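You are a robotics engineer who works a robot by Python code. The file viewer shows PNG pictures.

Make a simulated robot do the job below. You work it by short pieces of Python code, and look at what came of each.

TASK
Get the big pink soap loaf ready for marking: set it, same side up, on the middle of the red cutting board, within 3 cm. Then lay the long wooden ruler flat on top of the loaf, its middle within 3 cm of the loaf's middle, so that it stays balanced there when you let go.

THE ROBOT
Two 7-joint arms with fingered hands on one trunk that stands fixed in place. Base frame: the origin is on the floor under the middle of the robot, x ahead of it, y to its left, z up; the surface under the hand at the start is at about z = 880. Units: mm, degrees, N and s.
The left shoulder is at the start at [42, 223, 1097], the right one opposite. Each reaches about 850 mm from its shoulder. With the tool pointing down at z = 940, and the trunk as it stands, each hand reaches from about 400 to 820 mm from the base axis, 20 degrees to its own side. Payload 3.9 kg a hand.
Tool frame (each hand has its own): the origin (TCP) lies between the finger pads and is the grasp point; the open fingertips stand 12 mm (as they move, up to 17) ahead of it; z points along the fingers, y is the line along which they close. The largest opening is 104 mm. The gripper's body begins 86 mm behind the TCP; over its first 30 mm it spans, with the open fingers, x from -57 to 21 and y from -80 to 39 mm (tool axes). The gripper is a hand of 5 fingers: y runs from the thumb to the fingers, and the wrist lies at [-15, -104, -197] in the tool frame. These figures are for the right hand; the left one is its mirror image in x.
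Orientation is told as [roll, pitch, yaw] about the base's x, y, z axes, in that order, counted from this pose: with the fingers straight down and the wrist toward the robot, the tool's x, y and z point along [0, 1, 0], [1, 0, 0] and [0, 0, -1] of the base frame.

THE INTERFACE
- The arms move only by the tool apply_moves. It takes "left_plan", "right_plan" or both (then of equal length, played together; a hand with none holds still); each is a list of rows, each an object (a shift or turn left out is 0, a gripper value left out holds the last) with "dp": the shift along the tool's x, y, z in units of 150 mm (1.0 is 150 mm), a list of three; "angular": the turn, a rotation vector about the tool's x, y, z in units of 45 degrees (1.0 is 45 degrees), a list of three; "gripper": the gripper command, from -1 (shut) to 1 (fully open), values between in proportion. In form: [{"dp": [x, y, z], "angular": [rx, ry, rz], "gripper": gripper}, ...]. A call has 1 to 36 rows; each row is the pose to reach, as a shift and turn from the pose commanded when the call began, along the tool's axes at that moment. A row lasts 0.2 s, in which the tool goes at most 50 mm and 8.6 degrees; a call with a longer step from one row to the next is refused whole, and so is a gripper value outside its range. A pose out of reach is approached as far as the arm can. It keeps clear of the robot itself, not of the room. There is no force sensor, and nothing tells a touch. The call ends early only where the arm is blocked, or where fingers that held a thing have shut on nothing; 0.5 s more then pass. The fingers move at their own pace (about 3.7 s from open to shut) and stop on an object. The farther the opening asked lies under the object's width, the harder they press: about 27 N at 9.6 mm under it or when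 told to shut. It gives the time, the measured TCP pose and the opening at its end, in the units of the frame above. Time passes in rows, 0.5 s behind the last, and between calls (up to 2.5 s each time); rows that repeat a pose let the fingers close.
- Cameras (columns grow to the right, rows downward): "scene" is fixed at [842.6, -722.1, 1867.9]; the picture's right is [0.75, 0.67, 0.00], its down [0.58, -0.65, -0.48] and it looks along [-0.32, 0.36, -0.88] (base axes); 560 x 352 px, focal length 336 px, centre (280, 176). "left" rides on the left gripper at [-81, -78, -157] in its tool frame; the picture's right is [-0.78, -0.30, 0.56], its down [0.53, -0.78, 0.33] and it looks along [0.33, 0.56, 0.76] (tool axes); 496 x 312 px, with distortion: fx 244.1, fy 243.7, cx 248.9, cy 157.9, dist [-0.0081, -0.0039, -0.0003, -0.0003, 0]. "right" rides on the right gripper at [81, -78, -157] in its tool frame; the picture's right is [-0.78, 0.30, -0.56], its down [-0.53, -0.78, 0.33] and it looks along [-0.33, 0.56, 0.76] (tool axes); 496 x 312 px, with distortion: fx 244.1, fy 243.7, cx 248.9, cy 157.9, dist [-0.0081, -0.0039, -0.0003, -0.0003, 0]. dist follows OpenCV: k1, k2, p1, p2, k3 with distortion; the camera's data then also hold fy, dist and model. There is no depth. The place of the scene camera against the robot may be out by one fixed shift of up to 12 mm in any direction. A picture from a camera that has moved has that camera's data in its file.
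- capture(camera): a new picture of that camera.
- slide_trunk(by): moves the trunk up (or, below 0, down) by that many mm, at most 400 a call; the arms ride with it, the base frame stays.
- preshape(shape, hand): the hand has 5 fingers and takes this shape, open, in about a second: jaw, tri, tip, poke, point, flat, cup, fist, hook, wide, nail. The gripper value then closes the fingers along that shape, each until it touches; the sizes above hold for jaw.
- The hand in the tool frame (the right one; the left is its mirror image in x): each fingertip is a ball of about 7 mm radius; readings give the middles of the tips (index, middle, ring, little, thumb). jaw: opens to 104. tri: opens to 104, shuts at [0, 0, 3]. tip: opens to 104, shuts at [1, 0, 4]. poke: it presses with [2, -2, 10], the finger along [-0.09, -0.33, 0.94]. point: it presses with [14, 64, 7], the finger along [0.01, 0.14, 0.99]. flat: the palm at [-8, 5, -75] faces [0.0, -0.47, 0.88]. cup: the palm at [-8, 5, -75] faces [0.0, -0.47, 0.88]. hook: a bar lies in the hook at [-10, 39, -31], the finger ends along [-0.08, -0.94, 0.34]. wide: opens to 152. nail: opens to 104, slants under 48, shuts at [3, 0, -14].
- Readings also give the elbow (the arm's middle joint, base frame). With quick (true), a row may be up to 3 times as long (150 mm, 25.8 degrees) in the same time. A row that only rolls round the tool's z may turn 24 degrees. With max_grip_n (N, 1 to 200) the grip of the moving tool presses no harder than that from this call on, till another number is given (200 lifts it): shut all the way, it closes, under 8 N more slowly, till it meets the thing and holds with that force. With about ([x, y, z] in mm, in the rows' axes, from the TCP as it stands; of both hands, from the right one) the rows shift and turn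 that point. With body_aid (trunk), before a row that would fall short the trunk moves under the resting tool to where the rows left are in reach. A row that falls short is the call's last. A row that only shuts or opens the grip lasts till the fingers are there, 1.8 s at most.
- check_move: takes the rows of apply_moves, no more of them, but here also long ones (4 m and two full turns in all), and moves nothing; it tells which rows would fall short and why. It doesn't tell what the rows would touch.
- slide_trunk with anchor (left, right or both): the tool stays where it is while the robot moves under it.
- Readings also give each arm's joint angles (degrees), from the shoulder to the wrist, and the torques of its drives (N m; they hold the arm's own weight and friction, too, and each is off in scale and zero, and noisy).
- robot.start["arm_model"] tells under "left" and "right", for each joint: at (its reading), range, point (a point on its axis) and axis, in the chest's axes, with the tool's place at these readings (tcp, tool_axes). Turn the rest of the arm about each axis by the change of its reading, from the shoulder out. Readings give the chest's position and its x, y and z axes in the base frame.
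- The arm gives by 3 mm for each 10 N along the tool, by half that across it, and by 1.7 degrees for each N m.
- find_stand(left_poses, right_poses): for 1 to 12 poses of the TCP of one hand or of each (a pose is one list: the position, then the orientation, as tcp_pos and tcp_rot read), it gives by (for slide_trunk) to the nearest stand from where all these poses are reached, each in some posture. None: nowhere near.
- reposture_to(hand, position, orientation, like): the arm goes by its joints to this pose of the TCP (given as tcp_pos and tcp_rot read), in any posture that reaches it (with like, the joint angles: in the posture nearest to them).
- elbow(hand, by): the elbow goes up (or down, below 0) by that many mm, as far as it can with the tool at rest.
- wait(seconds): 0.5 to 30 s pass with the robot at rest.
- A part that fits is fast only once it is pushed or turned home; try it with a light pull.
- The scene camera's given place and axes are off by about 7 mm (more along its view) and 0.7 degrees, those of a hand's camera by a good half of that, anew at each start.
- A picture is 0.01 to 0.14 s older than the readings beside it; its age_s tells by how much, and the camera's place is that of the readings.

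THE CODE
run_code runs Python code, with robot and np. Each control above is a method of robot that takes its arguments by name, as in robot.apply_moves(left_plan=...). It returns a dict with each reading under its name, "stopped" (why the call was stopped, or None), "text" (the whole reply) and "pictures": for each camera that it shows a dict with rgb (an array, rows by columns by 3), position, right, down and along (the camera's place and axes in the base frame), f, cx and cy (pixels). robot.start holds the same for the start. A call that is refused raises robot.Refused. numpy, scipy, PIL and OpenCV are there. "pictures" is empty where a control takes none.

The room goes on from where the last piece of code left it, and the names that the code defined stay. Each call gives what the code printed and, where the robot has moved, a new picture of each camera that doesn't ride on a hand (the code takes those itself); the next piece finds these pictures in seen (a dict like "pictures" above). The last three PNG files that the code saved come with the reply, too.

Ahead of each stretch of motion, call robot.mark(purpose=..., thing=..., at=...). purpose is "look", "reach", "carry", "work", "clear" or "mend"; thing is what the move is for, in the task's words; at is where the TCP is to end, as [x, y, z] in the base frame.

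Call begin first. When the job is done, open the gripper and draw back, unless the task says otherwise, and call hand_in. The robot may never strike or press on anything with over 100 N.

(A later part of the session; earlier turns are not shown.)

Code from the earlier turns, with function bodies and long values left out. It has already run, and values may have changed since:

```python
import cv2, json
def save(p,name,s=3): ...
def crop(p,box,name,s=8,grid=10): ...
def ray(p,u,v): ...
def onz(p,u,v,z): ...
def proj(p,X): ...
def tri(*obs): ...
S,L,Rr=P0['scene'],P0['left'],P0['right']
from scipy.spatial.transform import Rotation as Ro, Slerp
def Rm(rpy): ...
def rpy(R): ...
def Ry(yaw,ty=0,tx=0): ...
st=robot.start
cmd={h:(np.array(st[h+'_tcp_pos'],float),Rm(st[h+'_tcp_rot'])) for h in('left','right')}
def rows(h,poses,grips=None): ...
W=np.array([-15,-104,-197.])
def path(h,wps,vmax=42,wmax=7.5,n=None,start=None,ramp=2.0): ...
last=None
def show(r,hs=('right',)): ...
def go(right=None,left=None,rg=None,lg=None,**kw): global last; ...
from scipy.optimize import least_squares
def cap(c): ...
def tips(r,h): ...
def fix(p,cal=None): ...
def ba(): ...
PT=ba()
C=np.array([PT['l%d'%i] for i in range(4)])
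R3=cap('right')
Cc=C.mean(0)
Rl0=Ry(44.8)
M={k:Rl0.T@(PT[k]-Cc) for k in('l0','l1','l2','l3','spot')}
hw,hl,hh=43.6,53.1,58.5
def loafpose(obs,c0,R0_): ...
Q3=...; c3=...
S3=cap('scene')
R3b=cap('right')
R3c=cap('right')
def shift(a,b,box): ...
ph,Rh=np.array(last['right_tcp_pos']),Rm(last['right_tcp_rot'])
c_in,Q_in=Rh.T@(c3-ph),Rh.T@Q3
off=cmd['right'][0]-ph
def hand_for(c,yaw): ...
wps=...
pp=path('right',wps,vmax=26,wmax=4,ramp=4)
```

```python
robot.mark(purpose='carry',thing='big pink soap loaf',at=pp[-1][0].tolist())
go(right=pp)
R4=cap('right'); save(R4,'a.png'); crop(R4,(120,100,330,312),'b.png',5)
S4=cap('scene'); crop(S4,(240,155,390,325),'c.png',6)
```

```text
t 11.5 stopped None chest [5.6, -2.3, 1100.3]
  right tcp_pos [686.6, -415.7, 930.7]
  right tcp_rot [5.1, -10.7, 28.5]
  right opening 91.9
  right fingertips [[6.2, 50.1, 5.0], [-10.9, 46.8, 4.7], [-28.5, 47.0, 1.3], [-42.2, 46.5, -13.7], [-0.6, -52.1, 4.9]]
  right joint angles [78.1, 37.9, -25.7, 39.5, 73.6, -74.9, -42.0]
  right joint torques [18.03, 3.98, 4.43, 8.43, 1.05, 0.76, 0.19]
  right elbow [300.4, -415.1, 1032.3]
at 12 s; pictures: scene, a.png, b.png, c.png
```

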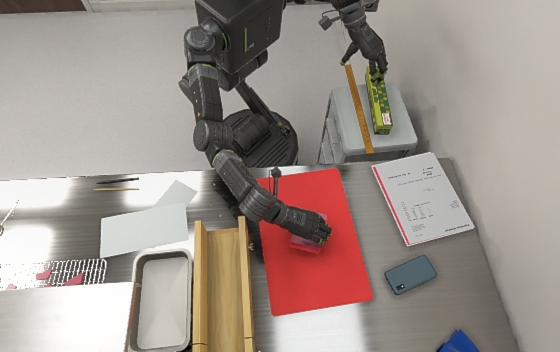

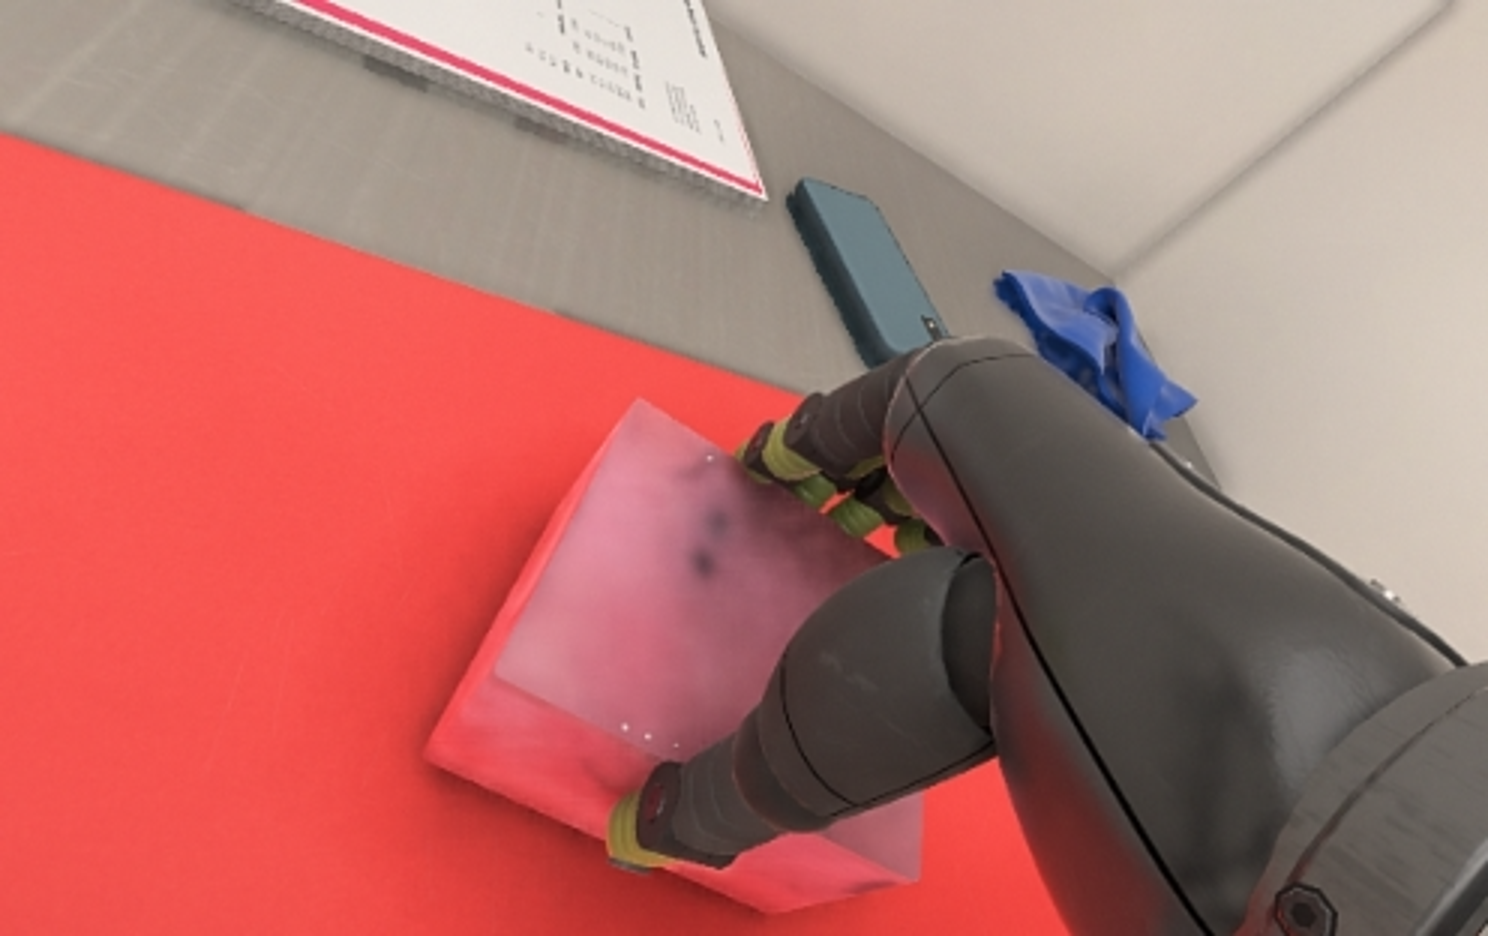

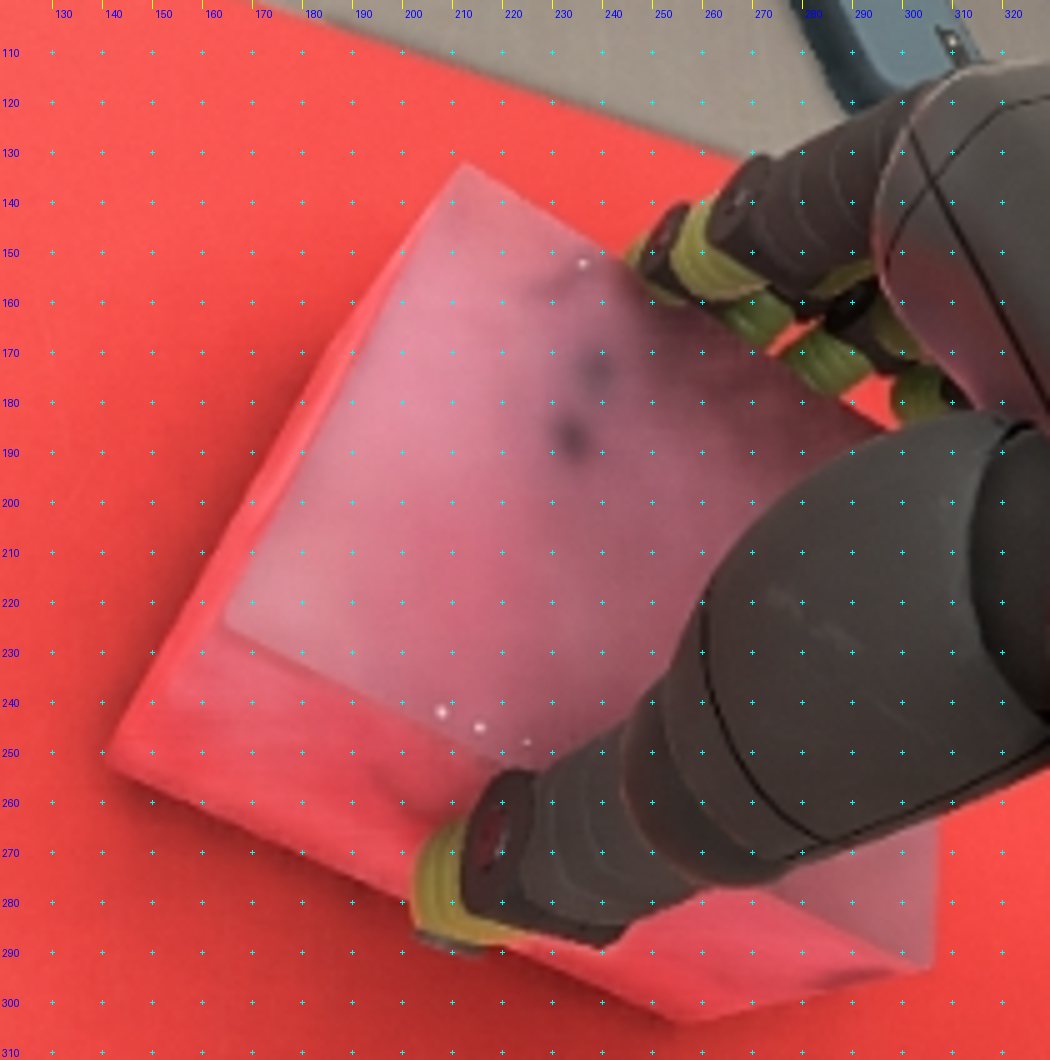

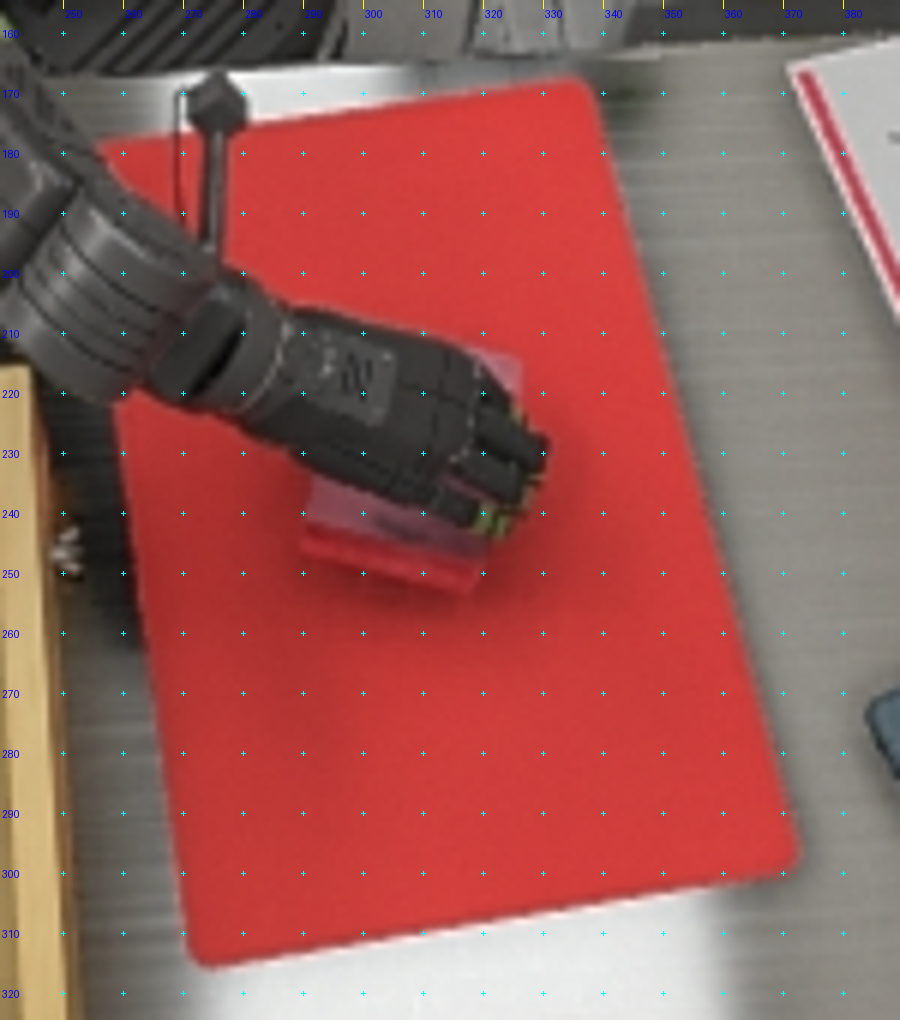

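```python
c4,Q4=loafpose([(R4,'l0',163.5,224.7),(R4,'l1',212.3,131.7),(R4,'l3',306,293),(R4,'l0b',140.3,252.5),(R4,'l3b',257,304.3),(R4,'spot',234,187.3),(S4,'l1',326,213.5),(S4,'l3',290.3,241.3),(S4,'l2',320.5,248.5)],np.array([686,-419,941.]),Ry(28))
print([ (c4+Q4@np.array(M[k]))[2].round(1) for k in('l0b','l1b','l2b','l3b')])
RC=np.array([onz(fix(S),u,v,811) for u,v in [(365.7,153),(374.2,152.6),(350.2,64.3),(343.8,64.5)]]); print(RC,RC.mean(0))
d=(RC[0]+RC[1]-RC[2]-RC[3])/2; print(np.linalg.norm(d),np.degrees(np.arctan2(d[1],d[0])))
rm=RC.mean(0); ryaw=np.degrees(np.arctan2(d[1],d[0]))+90; Qr=Ry(ryaw)
for nme,X in [('g1b',PT['g1b']),('g1',PT['g1']),('gtop near',onz(fix(S),367,65.5,865)),('gbot near',onz(fix(S),364.5,75,808)),('L bottom',onz(fix(L),273.5,263,808)),('L bottom',onz(fix(L),257,308,808))]: print(nme,X,Qr.T@(X-rm))
print('cart',[Qr.T@(onz(fix(S),u,v,808)-rm) for u,v in [(332,86),(394,82),(418,142),(346,149)]])
print(robot.check_move(right_plan=rows('right',[([670,-405,1000],Ry(28)),([520,-100,1010],Ry(40)),([480,150,930],Qr),(rm+[0,0,-15],Qr)]))['text'])
for tg,yw in [([250,400,1150],0),([280,430,1150],0),([330,400,1150],-20),([220,430,1150],10)]:
    print(robot.check_move(left_plan=rows('left',[([440,200,1150],Ry(yw/2)),(tg,Ry(yw))]))['text'])
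```

```text
top centre [ 686.8 -421.3  940.8] rot [ 0.4 -0.3  0.4] res [ 0.4 -0.  -0.5  0.1 -0.2  0.3 -0.7 -0.5  0.7 -0.3  0.4  0.8  1.2  0.3
  0.2 -0.6  0.2 -0.6]
[np.float64(882.3), np.float64(881.7), np.float64(882.2), np.float64(882.9)]
[[640.6 -14.7 811. ]
 [663.3   7.6 811. ]
 [329.  320.4 811. ]
 [308.7 300.9 811. ]] [485.4 153.5 811. ]
457.8822906610884 -43.3311218200971
g1b [614.1  77.7 809.6] [-145.7   33.1    1.4]
g1 [612.7  75.3 865.8] [-146.3   30.4  -54.8]
gtop near [411.4 307.3 865. ] [159.3  61.1 -54. ]
gbot near [410.9 312.  808. ] [162.9  64.1   3. ]
L bottom [550.5 153.  808. ] [-47.7  44.3   3. ]
L bottom [486.  222.6 808. ] [46.9 50.7  3. ]
cart [array([113.8, -85.1,   3. ]), array([111.7, 180.1,   3. ]), array([-196.3,  193.7,    3. ]), array([-202.2,  -84.8,    3. ])]
right hand would fall short: row 3, 4 (row 3: the arm would meet the other arm; short by 154.0 mm and 4.0 degrees; another posture of the arm reaches the last pose; with body_aid the robot looks for a place from which the rows are in reach)
right fingertips at the last pose, as now bent (base frame): [[514.0, 195.0, 791.0], [524.0, 181.0, 791.0], [536.0, 169.0, 795.0], [547.0, 159.0, 810.0], [449.0, 117.0, 792.0]]
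every row is in reach
left fingertips at the last pose, as now bent (base frame): [[305.0, 394.0, 1146.0], [306.0, 411.0, 1145.0], [307.0, 428.0, 1149.0], [304.0, 443.0, 1168.0], [188.0, 400.0, 1147.0]]
every row is in reach
left fingertips at the last pose, as now bent (base frame): [[335.0, 424.0, 1146.0], [336.0, 441.0, 1145.0], [337.0, 458.0, 1149.0], [334.0, 473.0, 1168.0], [218.0, 430.0, 1147.0]]
every row is in reach
left fingertips at the last pose, as now bent (base frame): [[379.0, 375.0, 1146.0], [386.0, 391.0, 1145.0], [393.0, 406.0, 1149.0], [395.0, 421.0, 1168.0], [271.0, 420.0, 1147.0]]
left hand would fall short: row 2 (row 2: joint 1, 6 at its end (1 is at the shoulder); short by 68.0 mm and 1.0 degrees; another posture of the arm reaches the last pose; with body_aid the robot looks for a place from which the rows are in reach)
left fingertips at the last pose, as now bent (base frame): [[275.0, 434.0, 1146.0], [273.0, 451.0, 1145.0], [271.0, 468.0, 1149.0], [265.0, 483.0, 1168.0], [159.0, 420.0, 1147.0]]
at 12 s; pictures: scene
```

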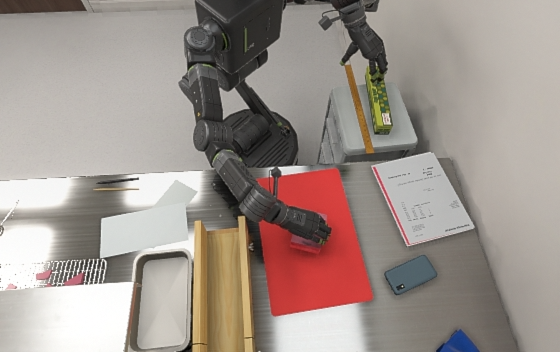

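```python
ph0,Rh0=np.array(st['right_tcp_pos']),Rm(st['right_tcp_rot'])
def intool(p,u,v,x,ph,Rh):
    o,d=ray(fix(p),u,v); o=Rh.T@(o-ph); d=Rh.T@d; return o+d*(x-o[0])/d[0]
for nme,(u,v) in dict(dip=(255.3,139.5),pip=(268.5,134.5),thumbip=(217,275)).items():
    print(nme,[intool(Rr,u,v,x,ph0,Rh0) for x in (10,14,18,22)])
crop(Rr,(235,100,335,190),'a.png',11)
crop(S,(170,60,240,150),'b.png',12)
crop(S,(320,0,400,95),'c.png',11)
```

```text
dip [array([10. , 59.4, -1.7]), array([ 14. ,  51.6, -10.7]), array([ 18. ,  43.8, -19.7]), array([ 22. ,  35.9, -28.7])]
pip [array([ 10. ,  53.8, -22.7]), array([ 14. ,  46.3, -30.5]), array([ 18. ,  38.8, -38.3]), array([ 22. ,  31.3, -46.1])]
thumbip [array([ 10. , -56.1, -19.8]), array([ 14. , -57.2, -27.7]), array([ 18. , -58.4, -35.7]), array([ 22. , -59.6, -43.6])]
at 12 s; pictures: a.png, b.png, c.png
```

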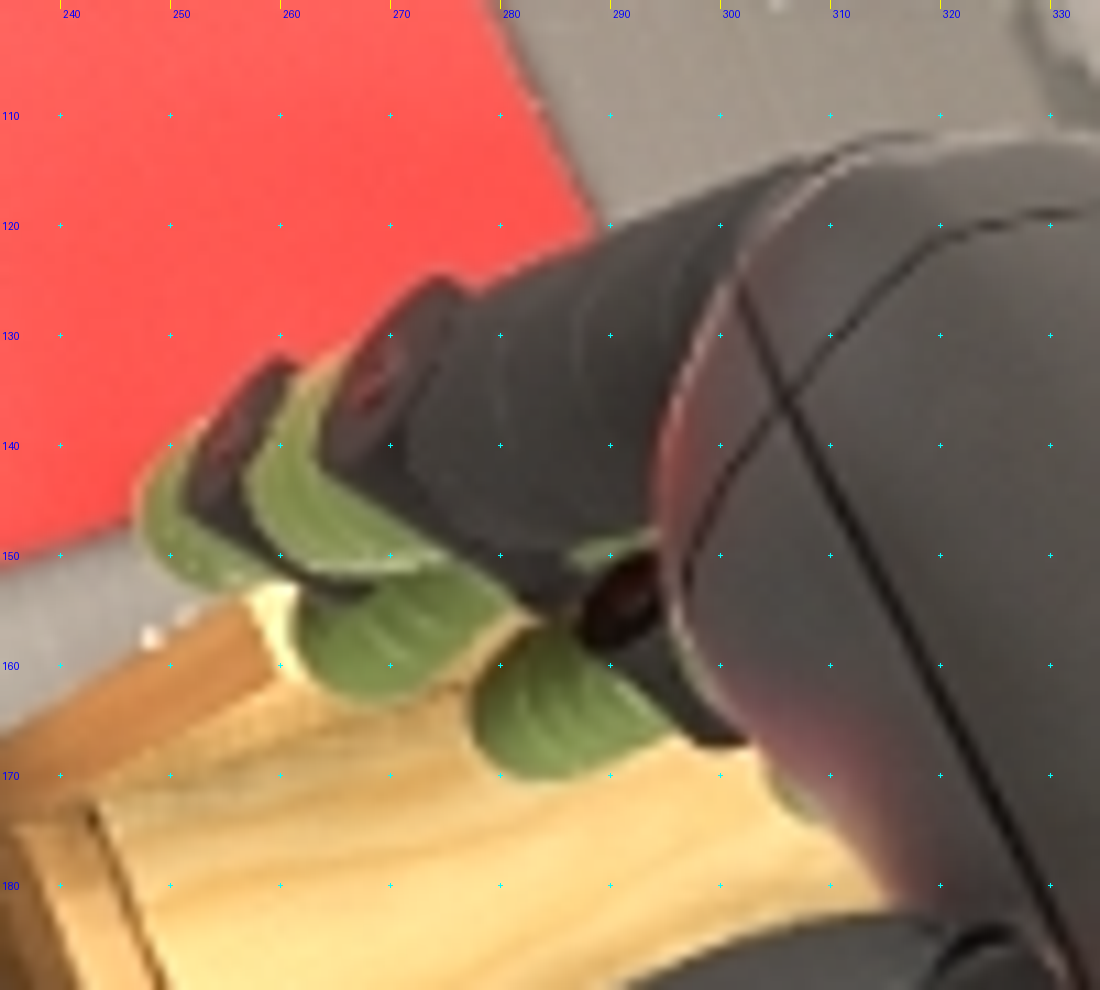

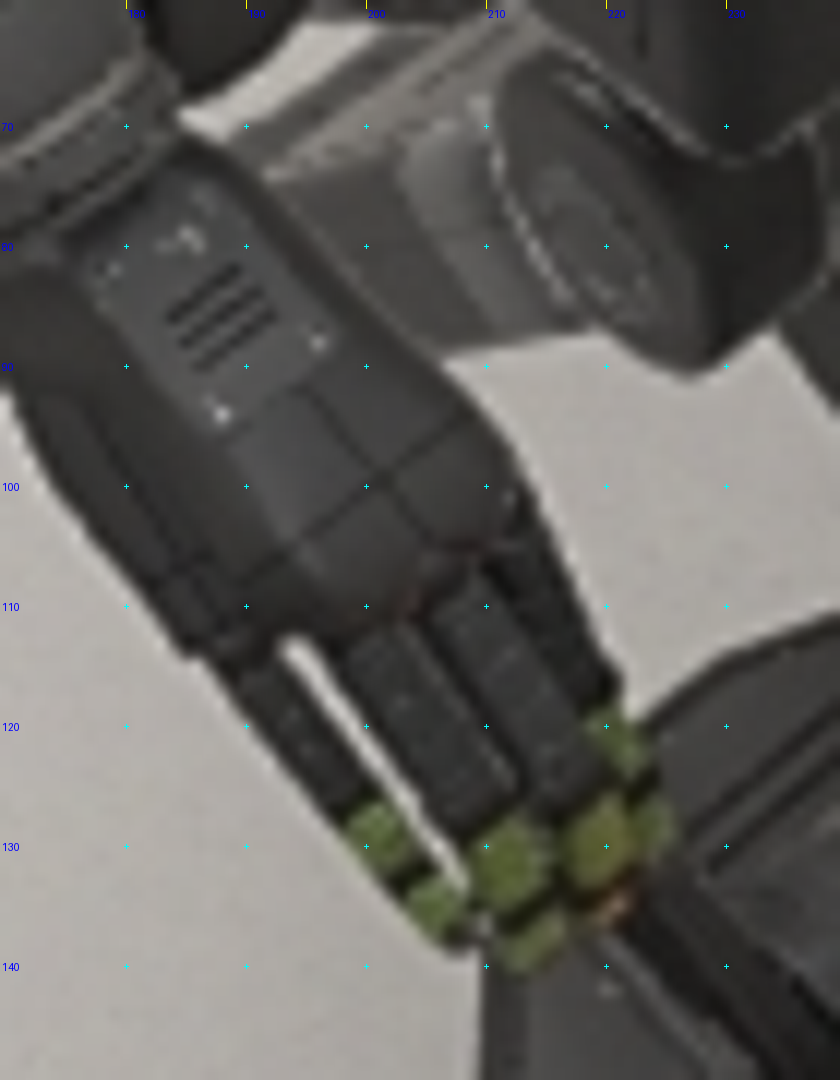

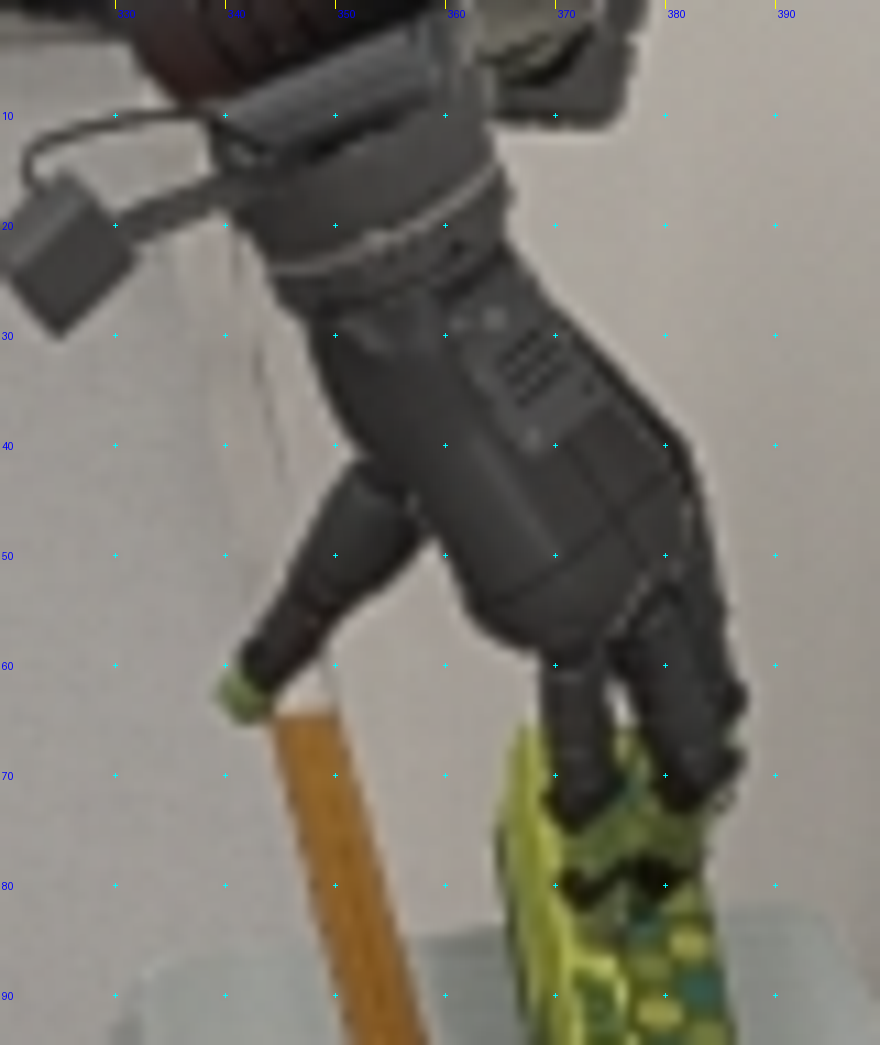

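```python
p0,Q0=cmd['right']
hov=rm+Qr@np.array([0,-10,0]); hov[2]=965
ppR=path('right',[(p0+[-1,0,28],Q0),(p0+[-15,20,65],Ry(29,2,-7)),([590,-140,1005],Ry(38)),(hov,Qr)],vmax=42,ramp=2.5)
ppL=path('left',[([465,225,1142],Ry(-8)),([320,445,1135],Ry(-20))],n=len(ppR)-1,ramp=2.5)
ppR=[(p0,Q0)]+ppR; ppL=[cmd['left']]+ppL+[ppL[-1]]
for a,b in zip(ppR,ppL): print(a[0],b[0],np.linalg.norm(a[0]-b[0]).round())
ck=robot.check_move(right_plan=rows('right',ppR),left_plan=rows('left',ppL)); print(ck['text'])
if ck['text'].startswith('every row'):
    robot.mark(purpose='clear',thing='big pink soap loaf',at=p0.tolist())
    go(right=ppR[:1],rg=[1])
    if last['right_opening']>100:
        robot.mark(purpose='reach',thing='long wooden ruler',at=[float(hov[0]),float(hov[1]),812])
        go(right=ppR[1:],left=ppL[1:])
        R5=cap('right');L5=cap('left');S5=cap('scene'); save(R5,'a.png'); save(L5,'b.png'); save(S5,'c.png')
```

```text
[ 687.9 -415.9  928.7] [ 529.5  -17.9 1145.2] 480.0
[ 687.8 -415.9  936.7] [ 528.7  -11.3 1145.2] 482.0
[ 686.5 -415.6  960.4] [ 526.1    8.6 1145. ] 490.0
[ 675.2 -399.8  991.8] [ 520.7   39.8 1144.8] 490.0
[ 658.8 -364.5  997.8] [ 513.7   72.4 1144.4] 483.0
[ 646.  -327.  1000.6] [ 505.5  104.7 1144. ] 476.0
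[ 634.5 -289.1 1002.5] [ 496.1  136.8 1143.5] 469.0
[ 623.7 -251.  1003.7] [ 485.8  168.5 1143. ] 463.0
[ 612.8 -212.8 1004.5] [ 474.5  199.9 1142.5] 457.0
[ 601.5 -174.8 1004.9] [ 462.6  231.  1141.9] 450.0
[ 589.  -137.1 1005. ] [ 449.1  261.5 1141.2] 444.0
[ 575.6  -99.8 1004. ] [ 433.7  291.1 1140.5] 438.0
[ 561.9  -62.7 1001.5] [ 416.7  319.8 1139.7] 432.0
[548.  -25.7 997.6] [ 398.3  347.6 1138.8] 426.0
[533.8  11.  992.5] [ 378.8  374.6 1137.8] 421.0
[519.4  47.4 986.3] [ 358.2  400.9 1136.8] 417.0
[504.7  83.6 979.2] [ 337.8  425.1 1135.9] 411.0
[490.6 117.7 971.7] [ 324.5  440.1 1135.2] 398.0
[481.6 139.1 966.7] [ 320.  445. 1135.] 385.0
[478.6 146.3 965. ] [ 320.  445. 1135.] 379.0
every row is in reach
left fingertips at the last pose, as now bent (base frame): [[369.0, 420.0, 1131.0], [376.0, 436.0, 1130.0], [383.0, 451.0, 1134.0], [385.0, 466.0, 1153.0], [261.0, 465.0, 1132.0]]
right fingertips at the last pose, as now bent (base frame): [[507.0, 188.0, 960.0], [517.0, 174.0, 960.0], [530.0, 162.0, 964.0], [540.0, 152.0, 979.0], [442.0, 110.0, 961.0]]
t 16.7 stopped None chest [5.5, -2.1, 1100.2]
  right tcp_pos [687.8, -415.9, 929.5]
  right tcp_rot [5.3, -10.5, 28.5]
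  right opening 94.8
  right fingertips [[5.7, 51.8, 5.0], [-11.6, 52.5, 5.0], [-28.1, 53.7, -0.2], [-42.4, 51.8, -15.9], [0.0, -55.5, 3.2]]
  right joint angles [78.2, 37.7, -25.8, 39.1, 73.5, -74.9, -42.1]
  right joint torques [17.25, 3.51, 3.64, 7.25, 0.73, 0.56, 0.06]
  right elbow [298.2, -416.5, 1030.6]
at 17 s; pictures: scene
```

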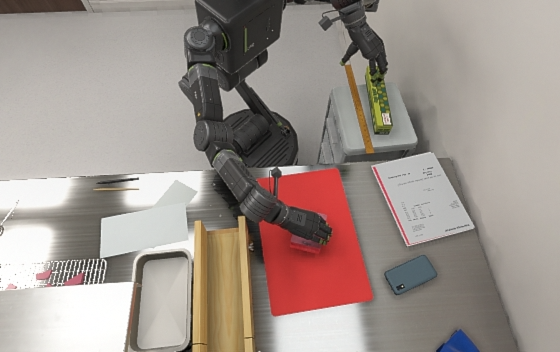

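```python
R4b=cap('right'); crop(R4b,(120,100,330,312),'a.png',5)
ck=robot.check_move(right_plan=rows('right',[cmd['right']])); print(ck['text'])
```

```text
every row is in reach
right fingertips at the last pose, as now bent (base frame): [[730.0, -384.0, 935.0], [738.0, -399.0, 934.0], [747.0, -414.0, 936.0], [751.0, -429.0, 951.0], [639.0, -440.0, 917.0]]
at 19 s; pictures: scene, a.png
```

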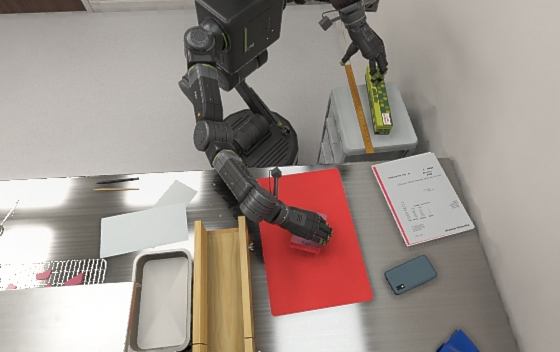

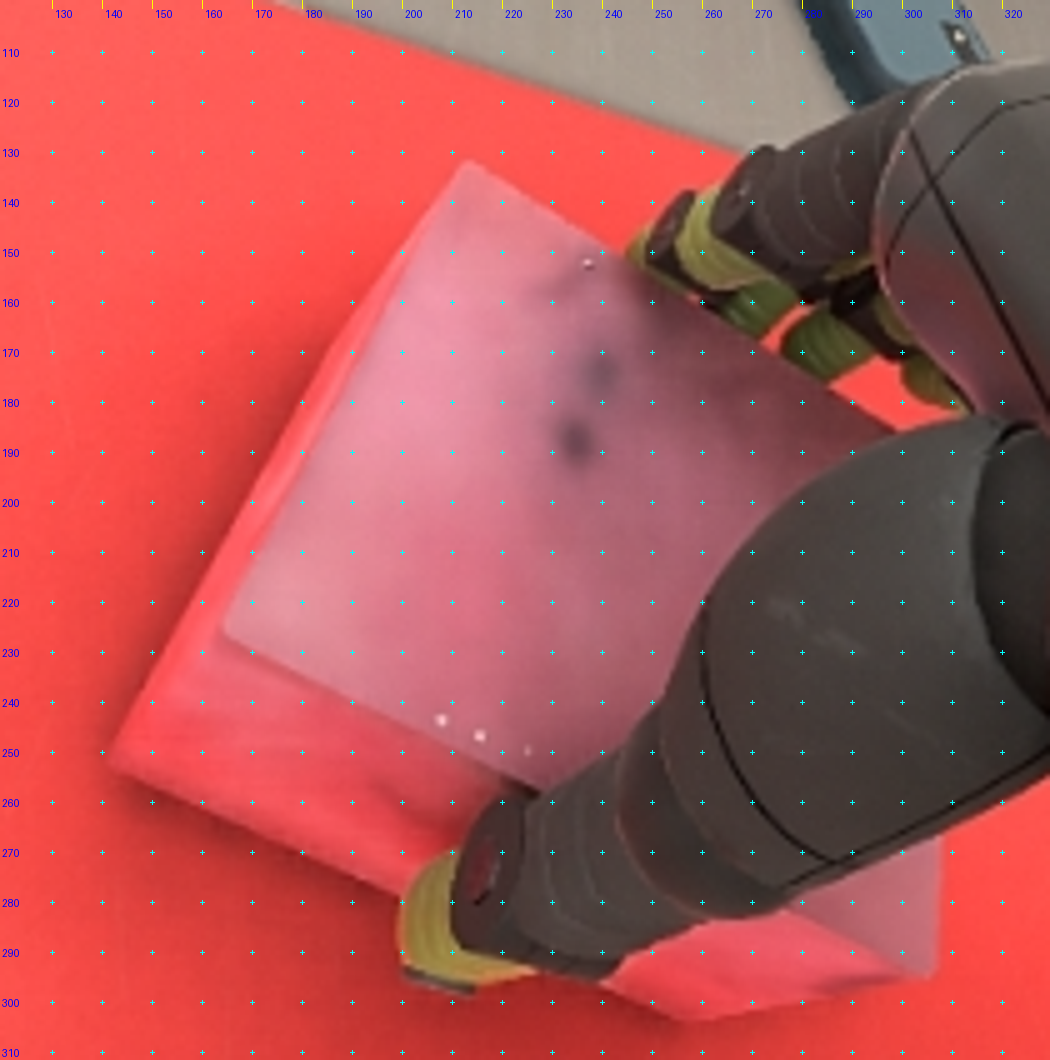

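```python
robot.mark(purpose='reach',thing='long wooden ruler',at=[float(hov[0]),float(hov[1]),812])
go(right=ppR[1:],left=ppL[1:],rg=[1]*(len(ppR)-1))
R5=cap('right');L5=cap('left');S5=cap('scene'); save(R5,'a.png'); save(L5,'b.png'); save(S5,'c.png')
```

```text
t 24.1 stopped None chest [2.5, 1.8, 1101.1]
  right tcp_pos [478.8, 146.0, 965.0]
  right tcp_rot [-0.2, 0.2, 46.7]
  right opening 103.0
  right fingertips [[5.3, 55.9, 2.8], [-10.9, 58.7, 3.7], [-27.2, 59.1, 0.4], [-43.3, 57.5, -18.7], [0.6, -58.5, 2.1]]
  right joint angles [80.3, -1.0, -58.8, 90.1, 51.4, -88.7, 29.6]
  right joint torques [15.49, -0.88, 6.52, 3.97, -0.35, 0.71, 0.06]
  right elbow [360.9, -200.1, 1017.7]
  left tcp_pos [315.0, 444.6, 1134.8]
  left tcp_rot [0.0, -0.1, -19.6]
  left opening 103.7
  left fingertips [[-6.6, 57.7, 2.8], [11.0, 58.6, 4.2], [27.9, 60.8, -0.2], [42.8, 57.3, -19.1], [0.4, -59.0, 1.1]]
  left joint angles [107.8, 94.6, -51.4, 108.7, 108.0, -100.1, 1.9]
  left joint torques [4.59, -4.4, 5.28, 0.1, 0.18, 0.82, 0.04]
  left elbow [29.0, 552.3, 1106.5]
at 24 s; pictures: scene, a.png, b.png, c.png
```

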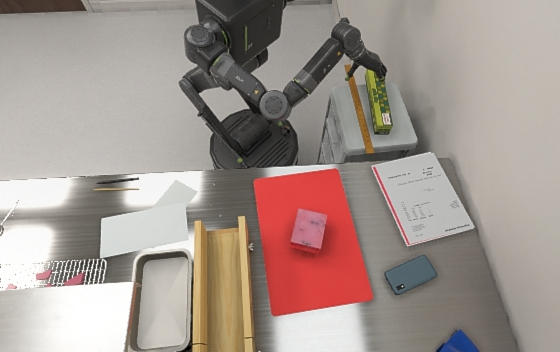

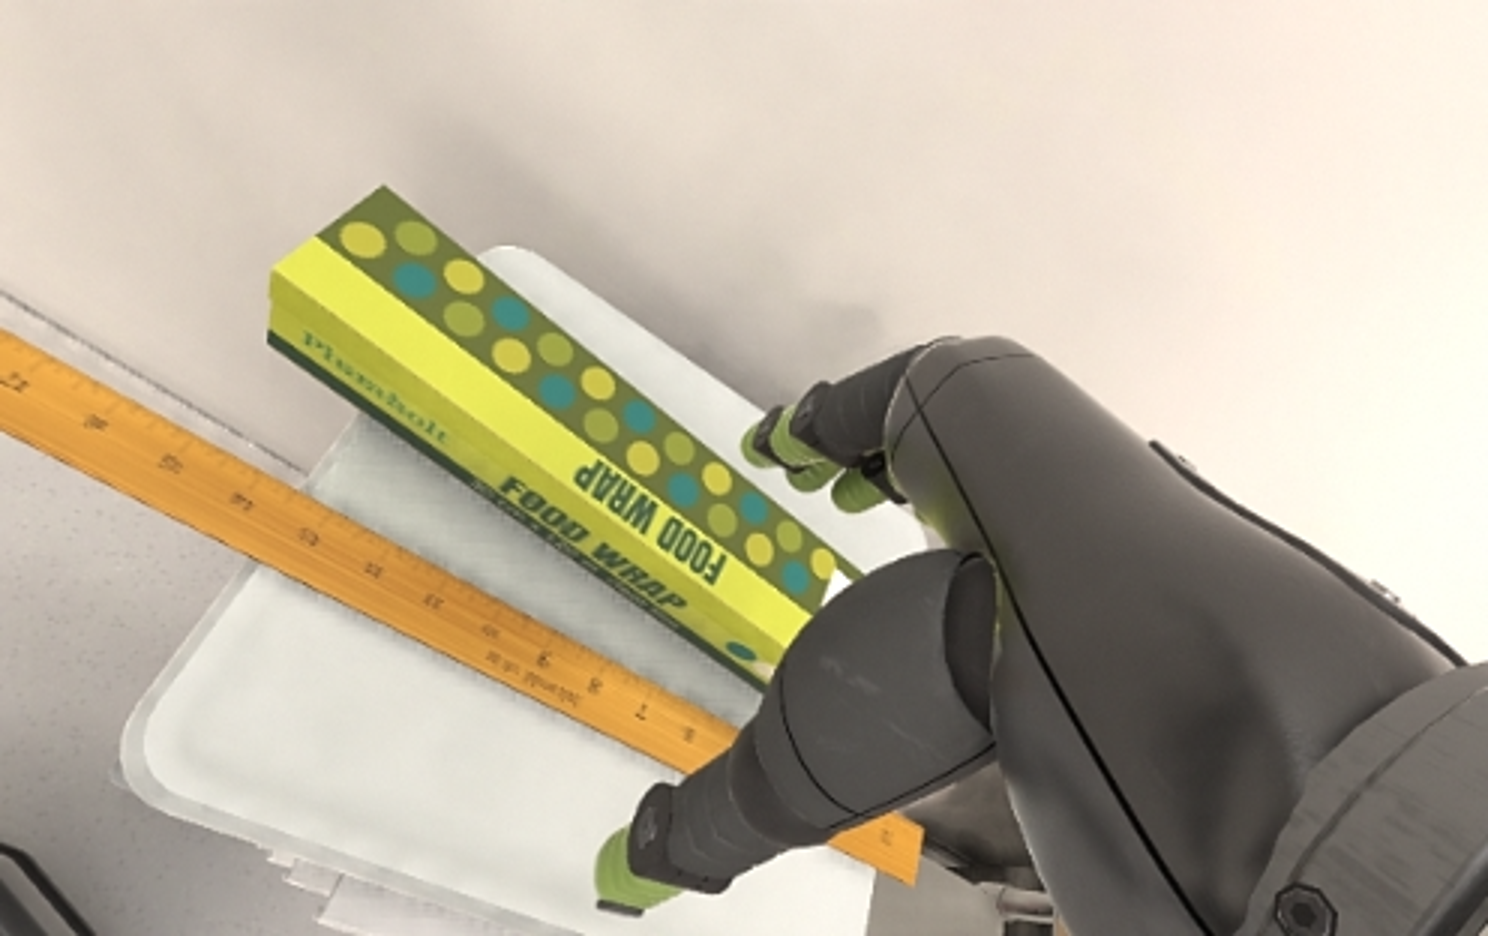

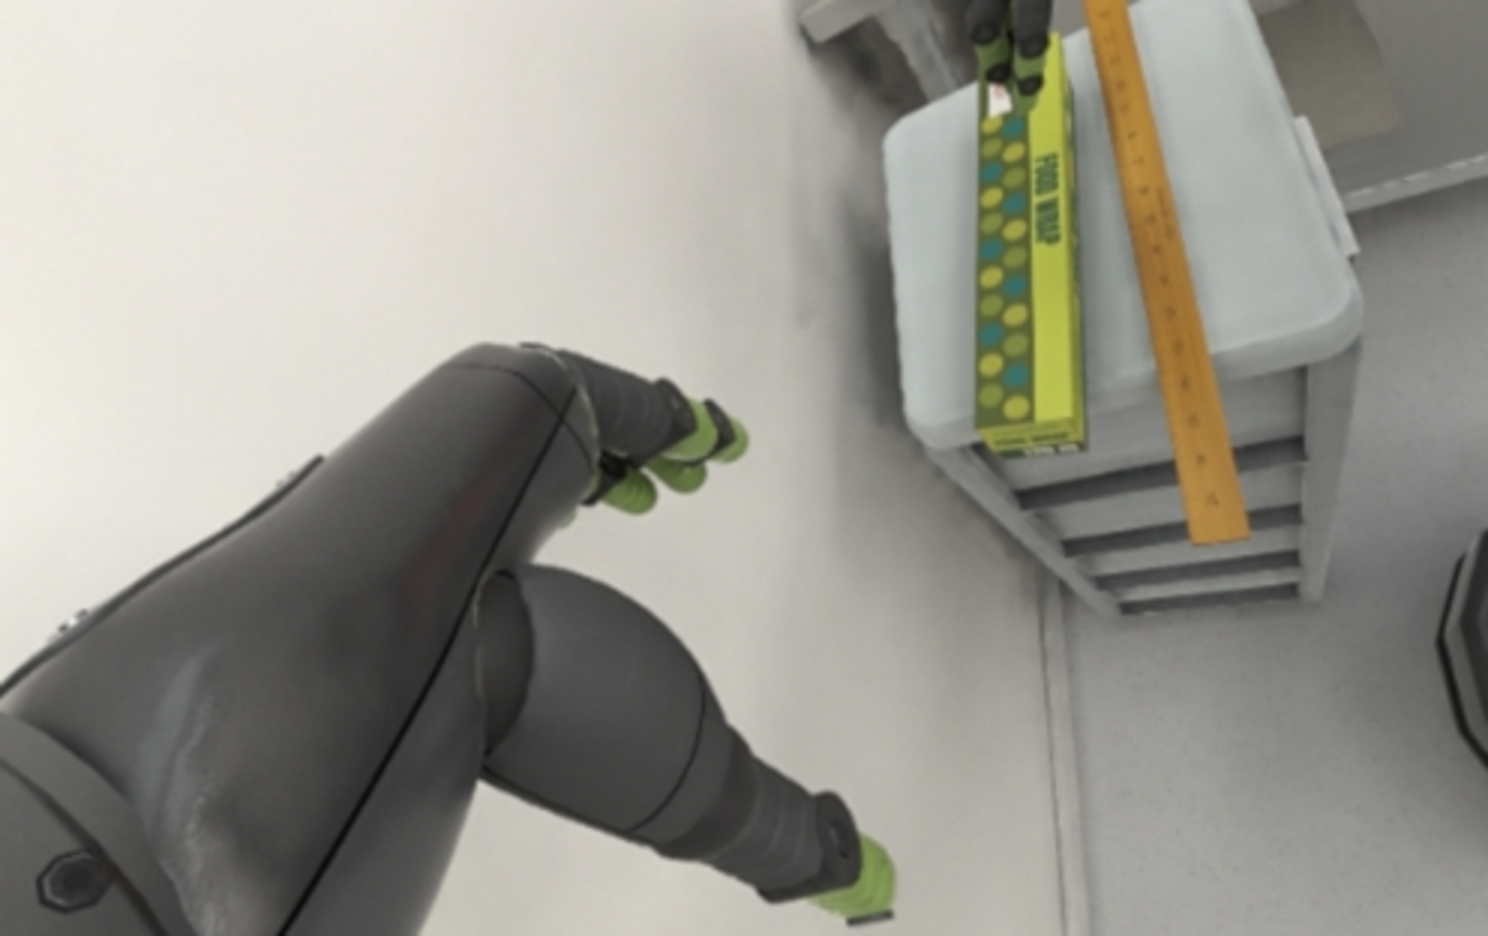

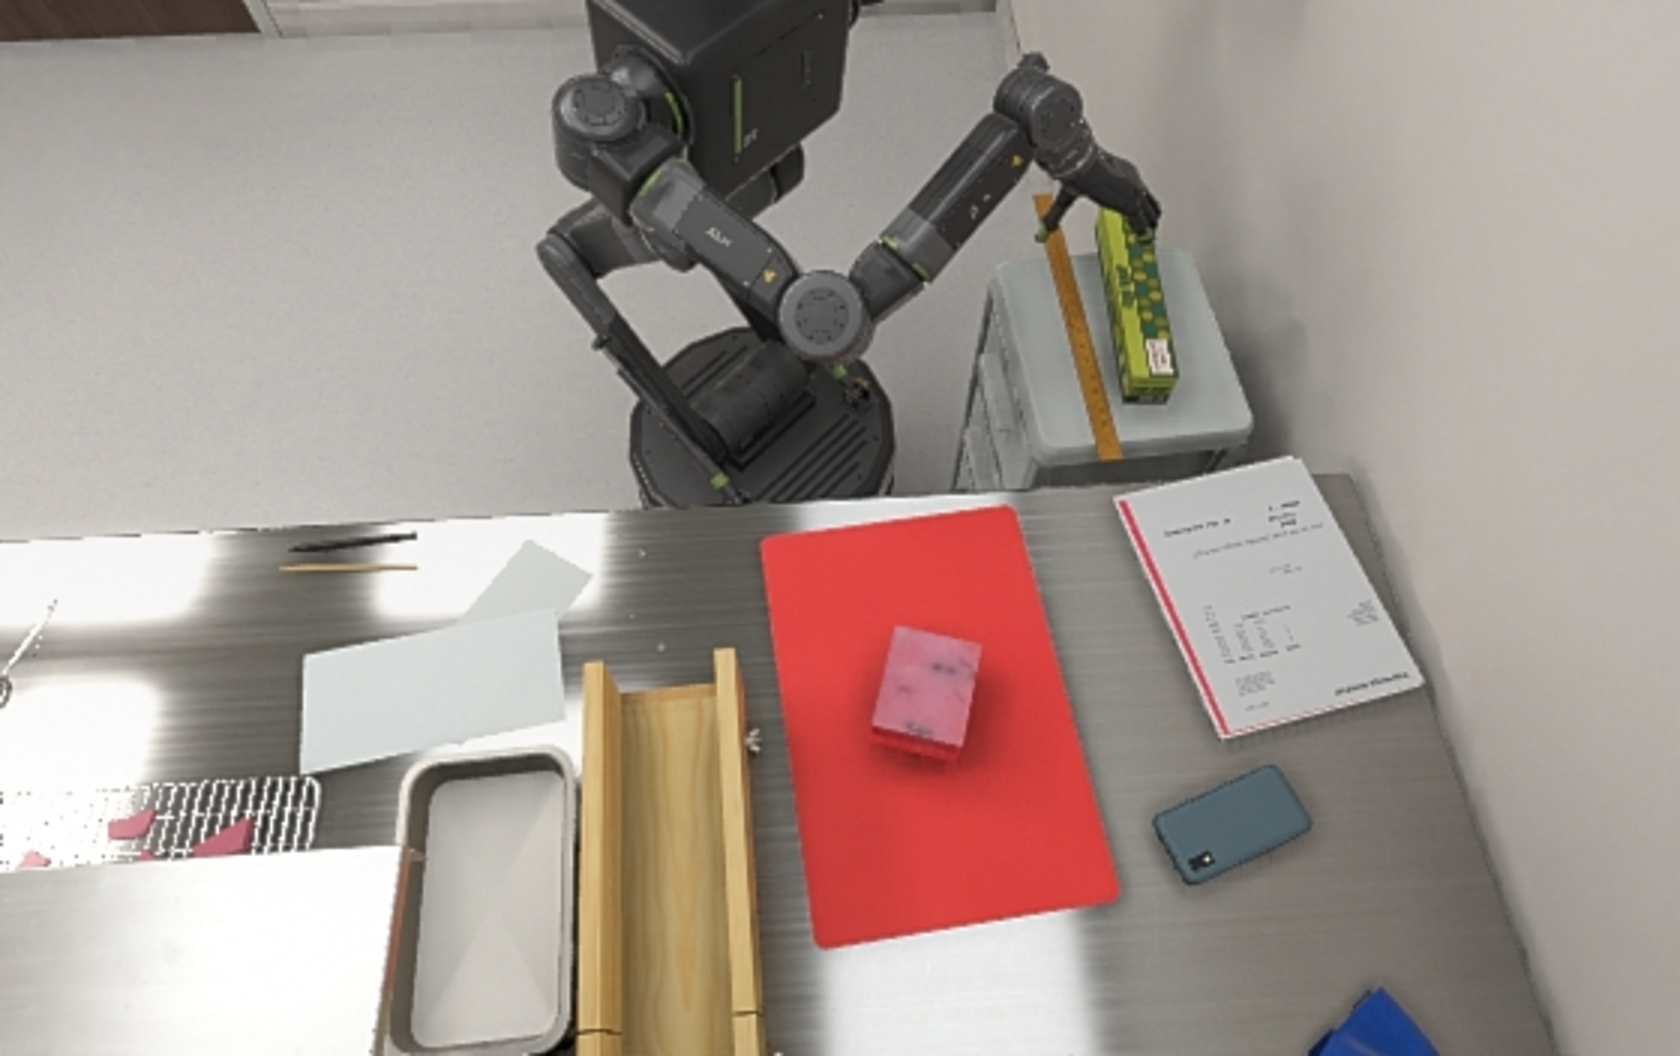

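```python
print('wall',[onz(fix(L5),u,v,0) for u,v in[(347,200),(352,305)]])
crop(R5,(70,50,320,312),'a.png',5)
crop(L5,(290,0,460,195),'b.png',6)
crop(R5,(130,185,240,265),'c.png',11)
```

```text
wall [array([623.7, 403.5,   0. ]), array([300.6, 744.3,   0. ])]
at 24 s; pictures: a.png, b.png, c.png
```

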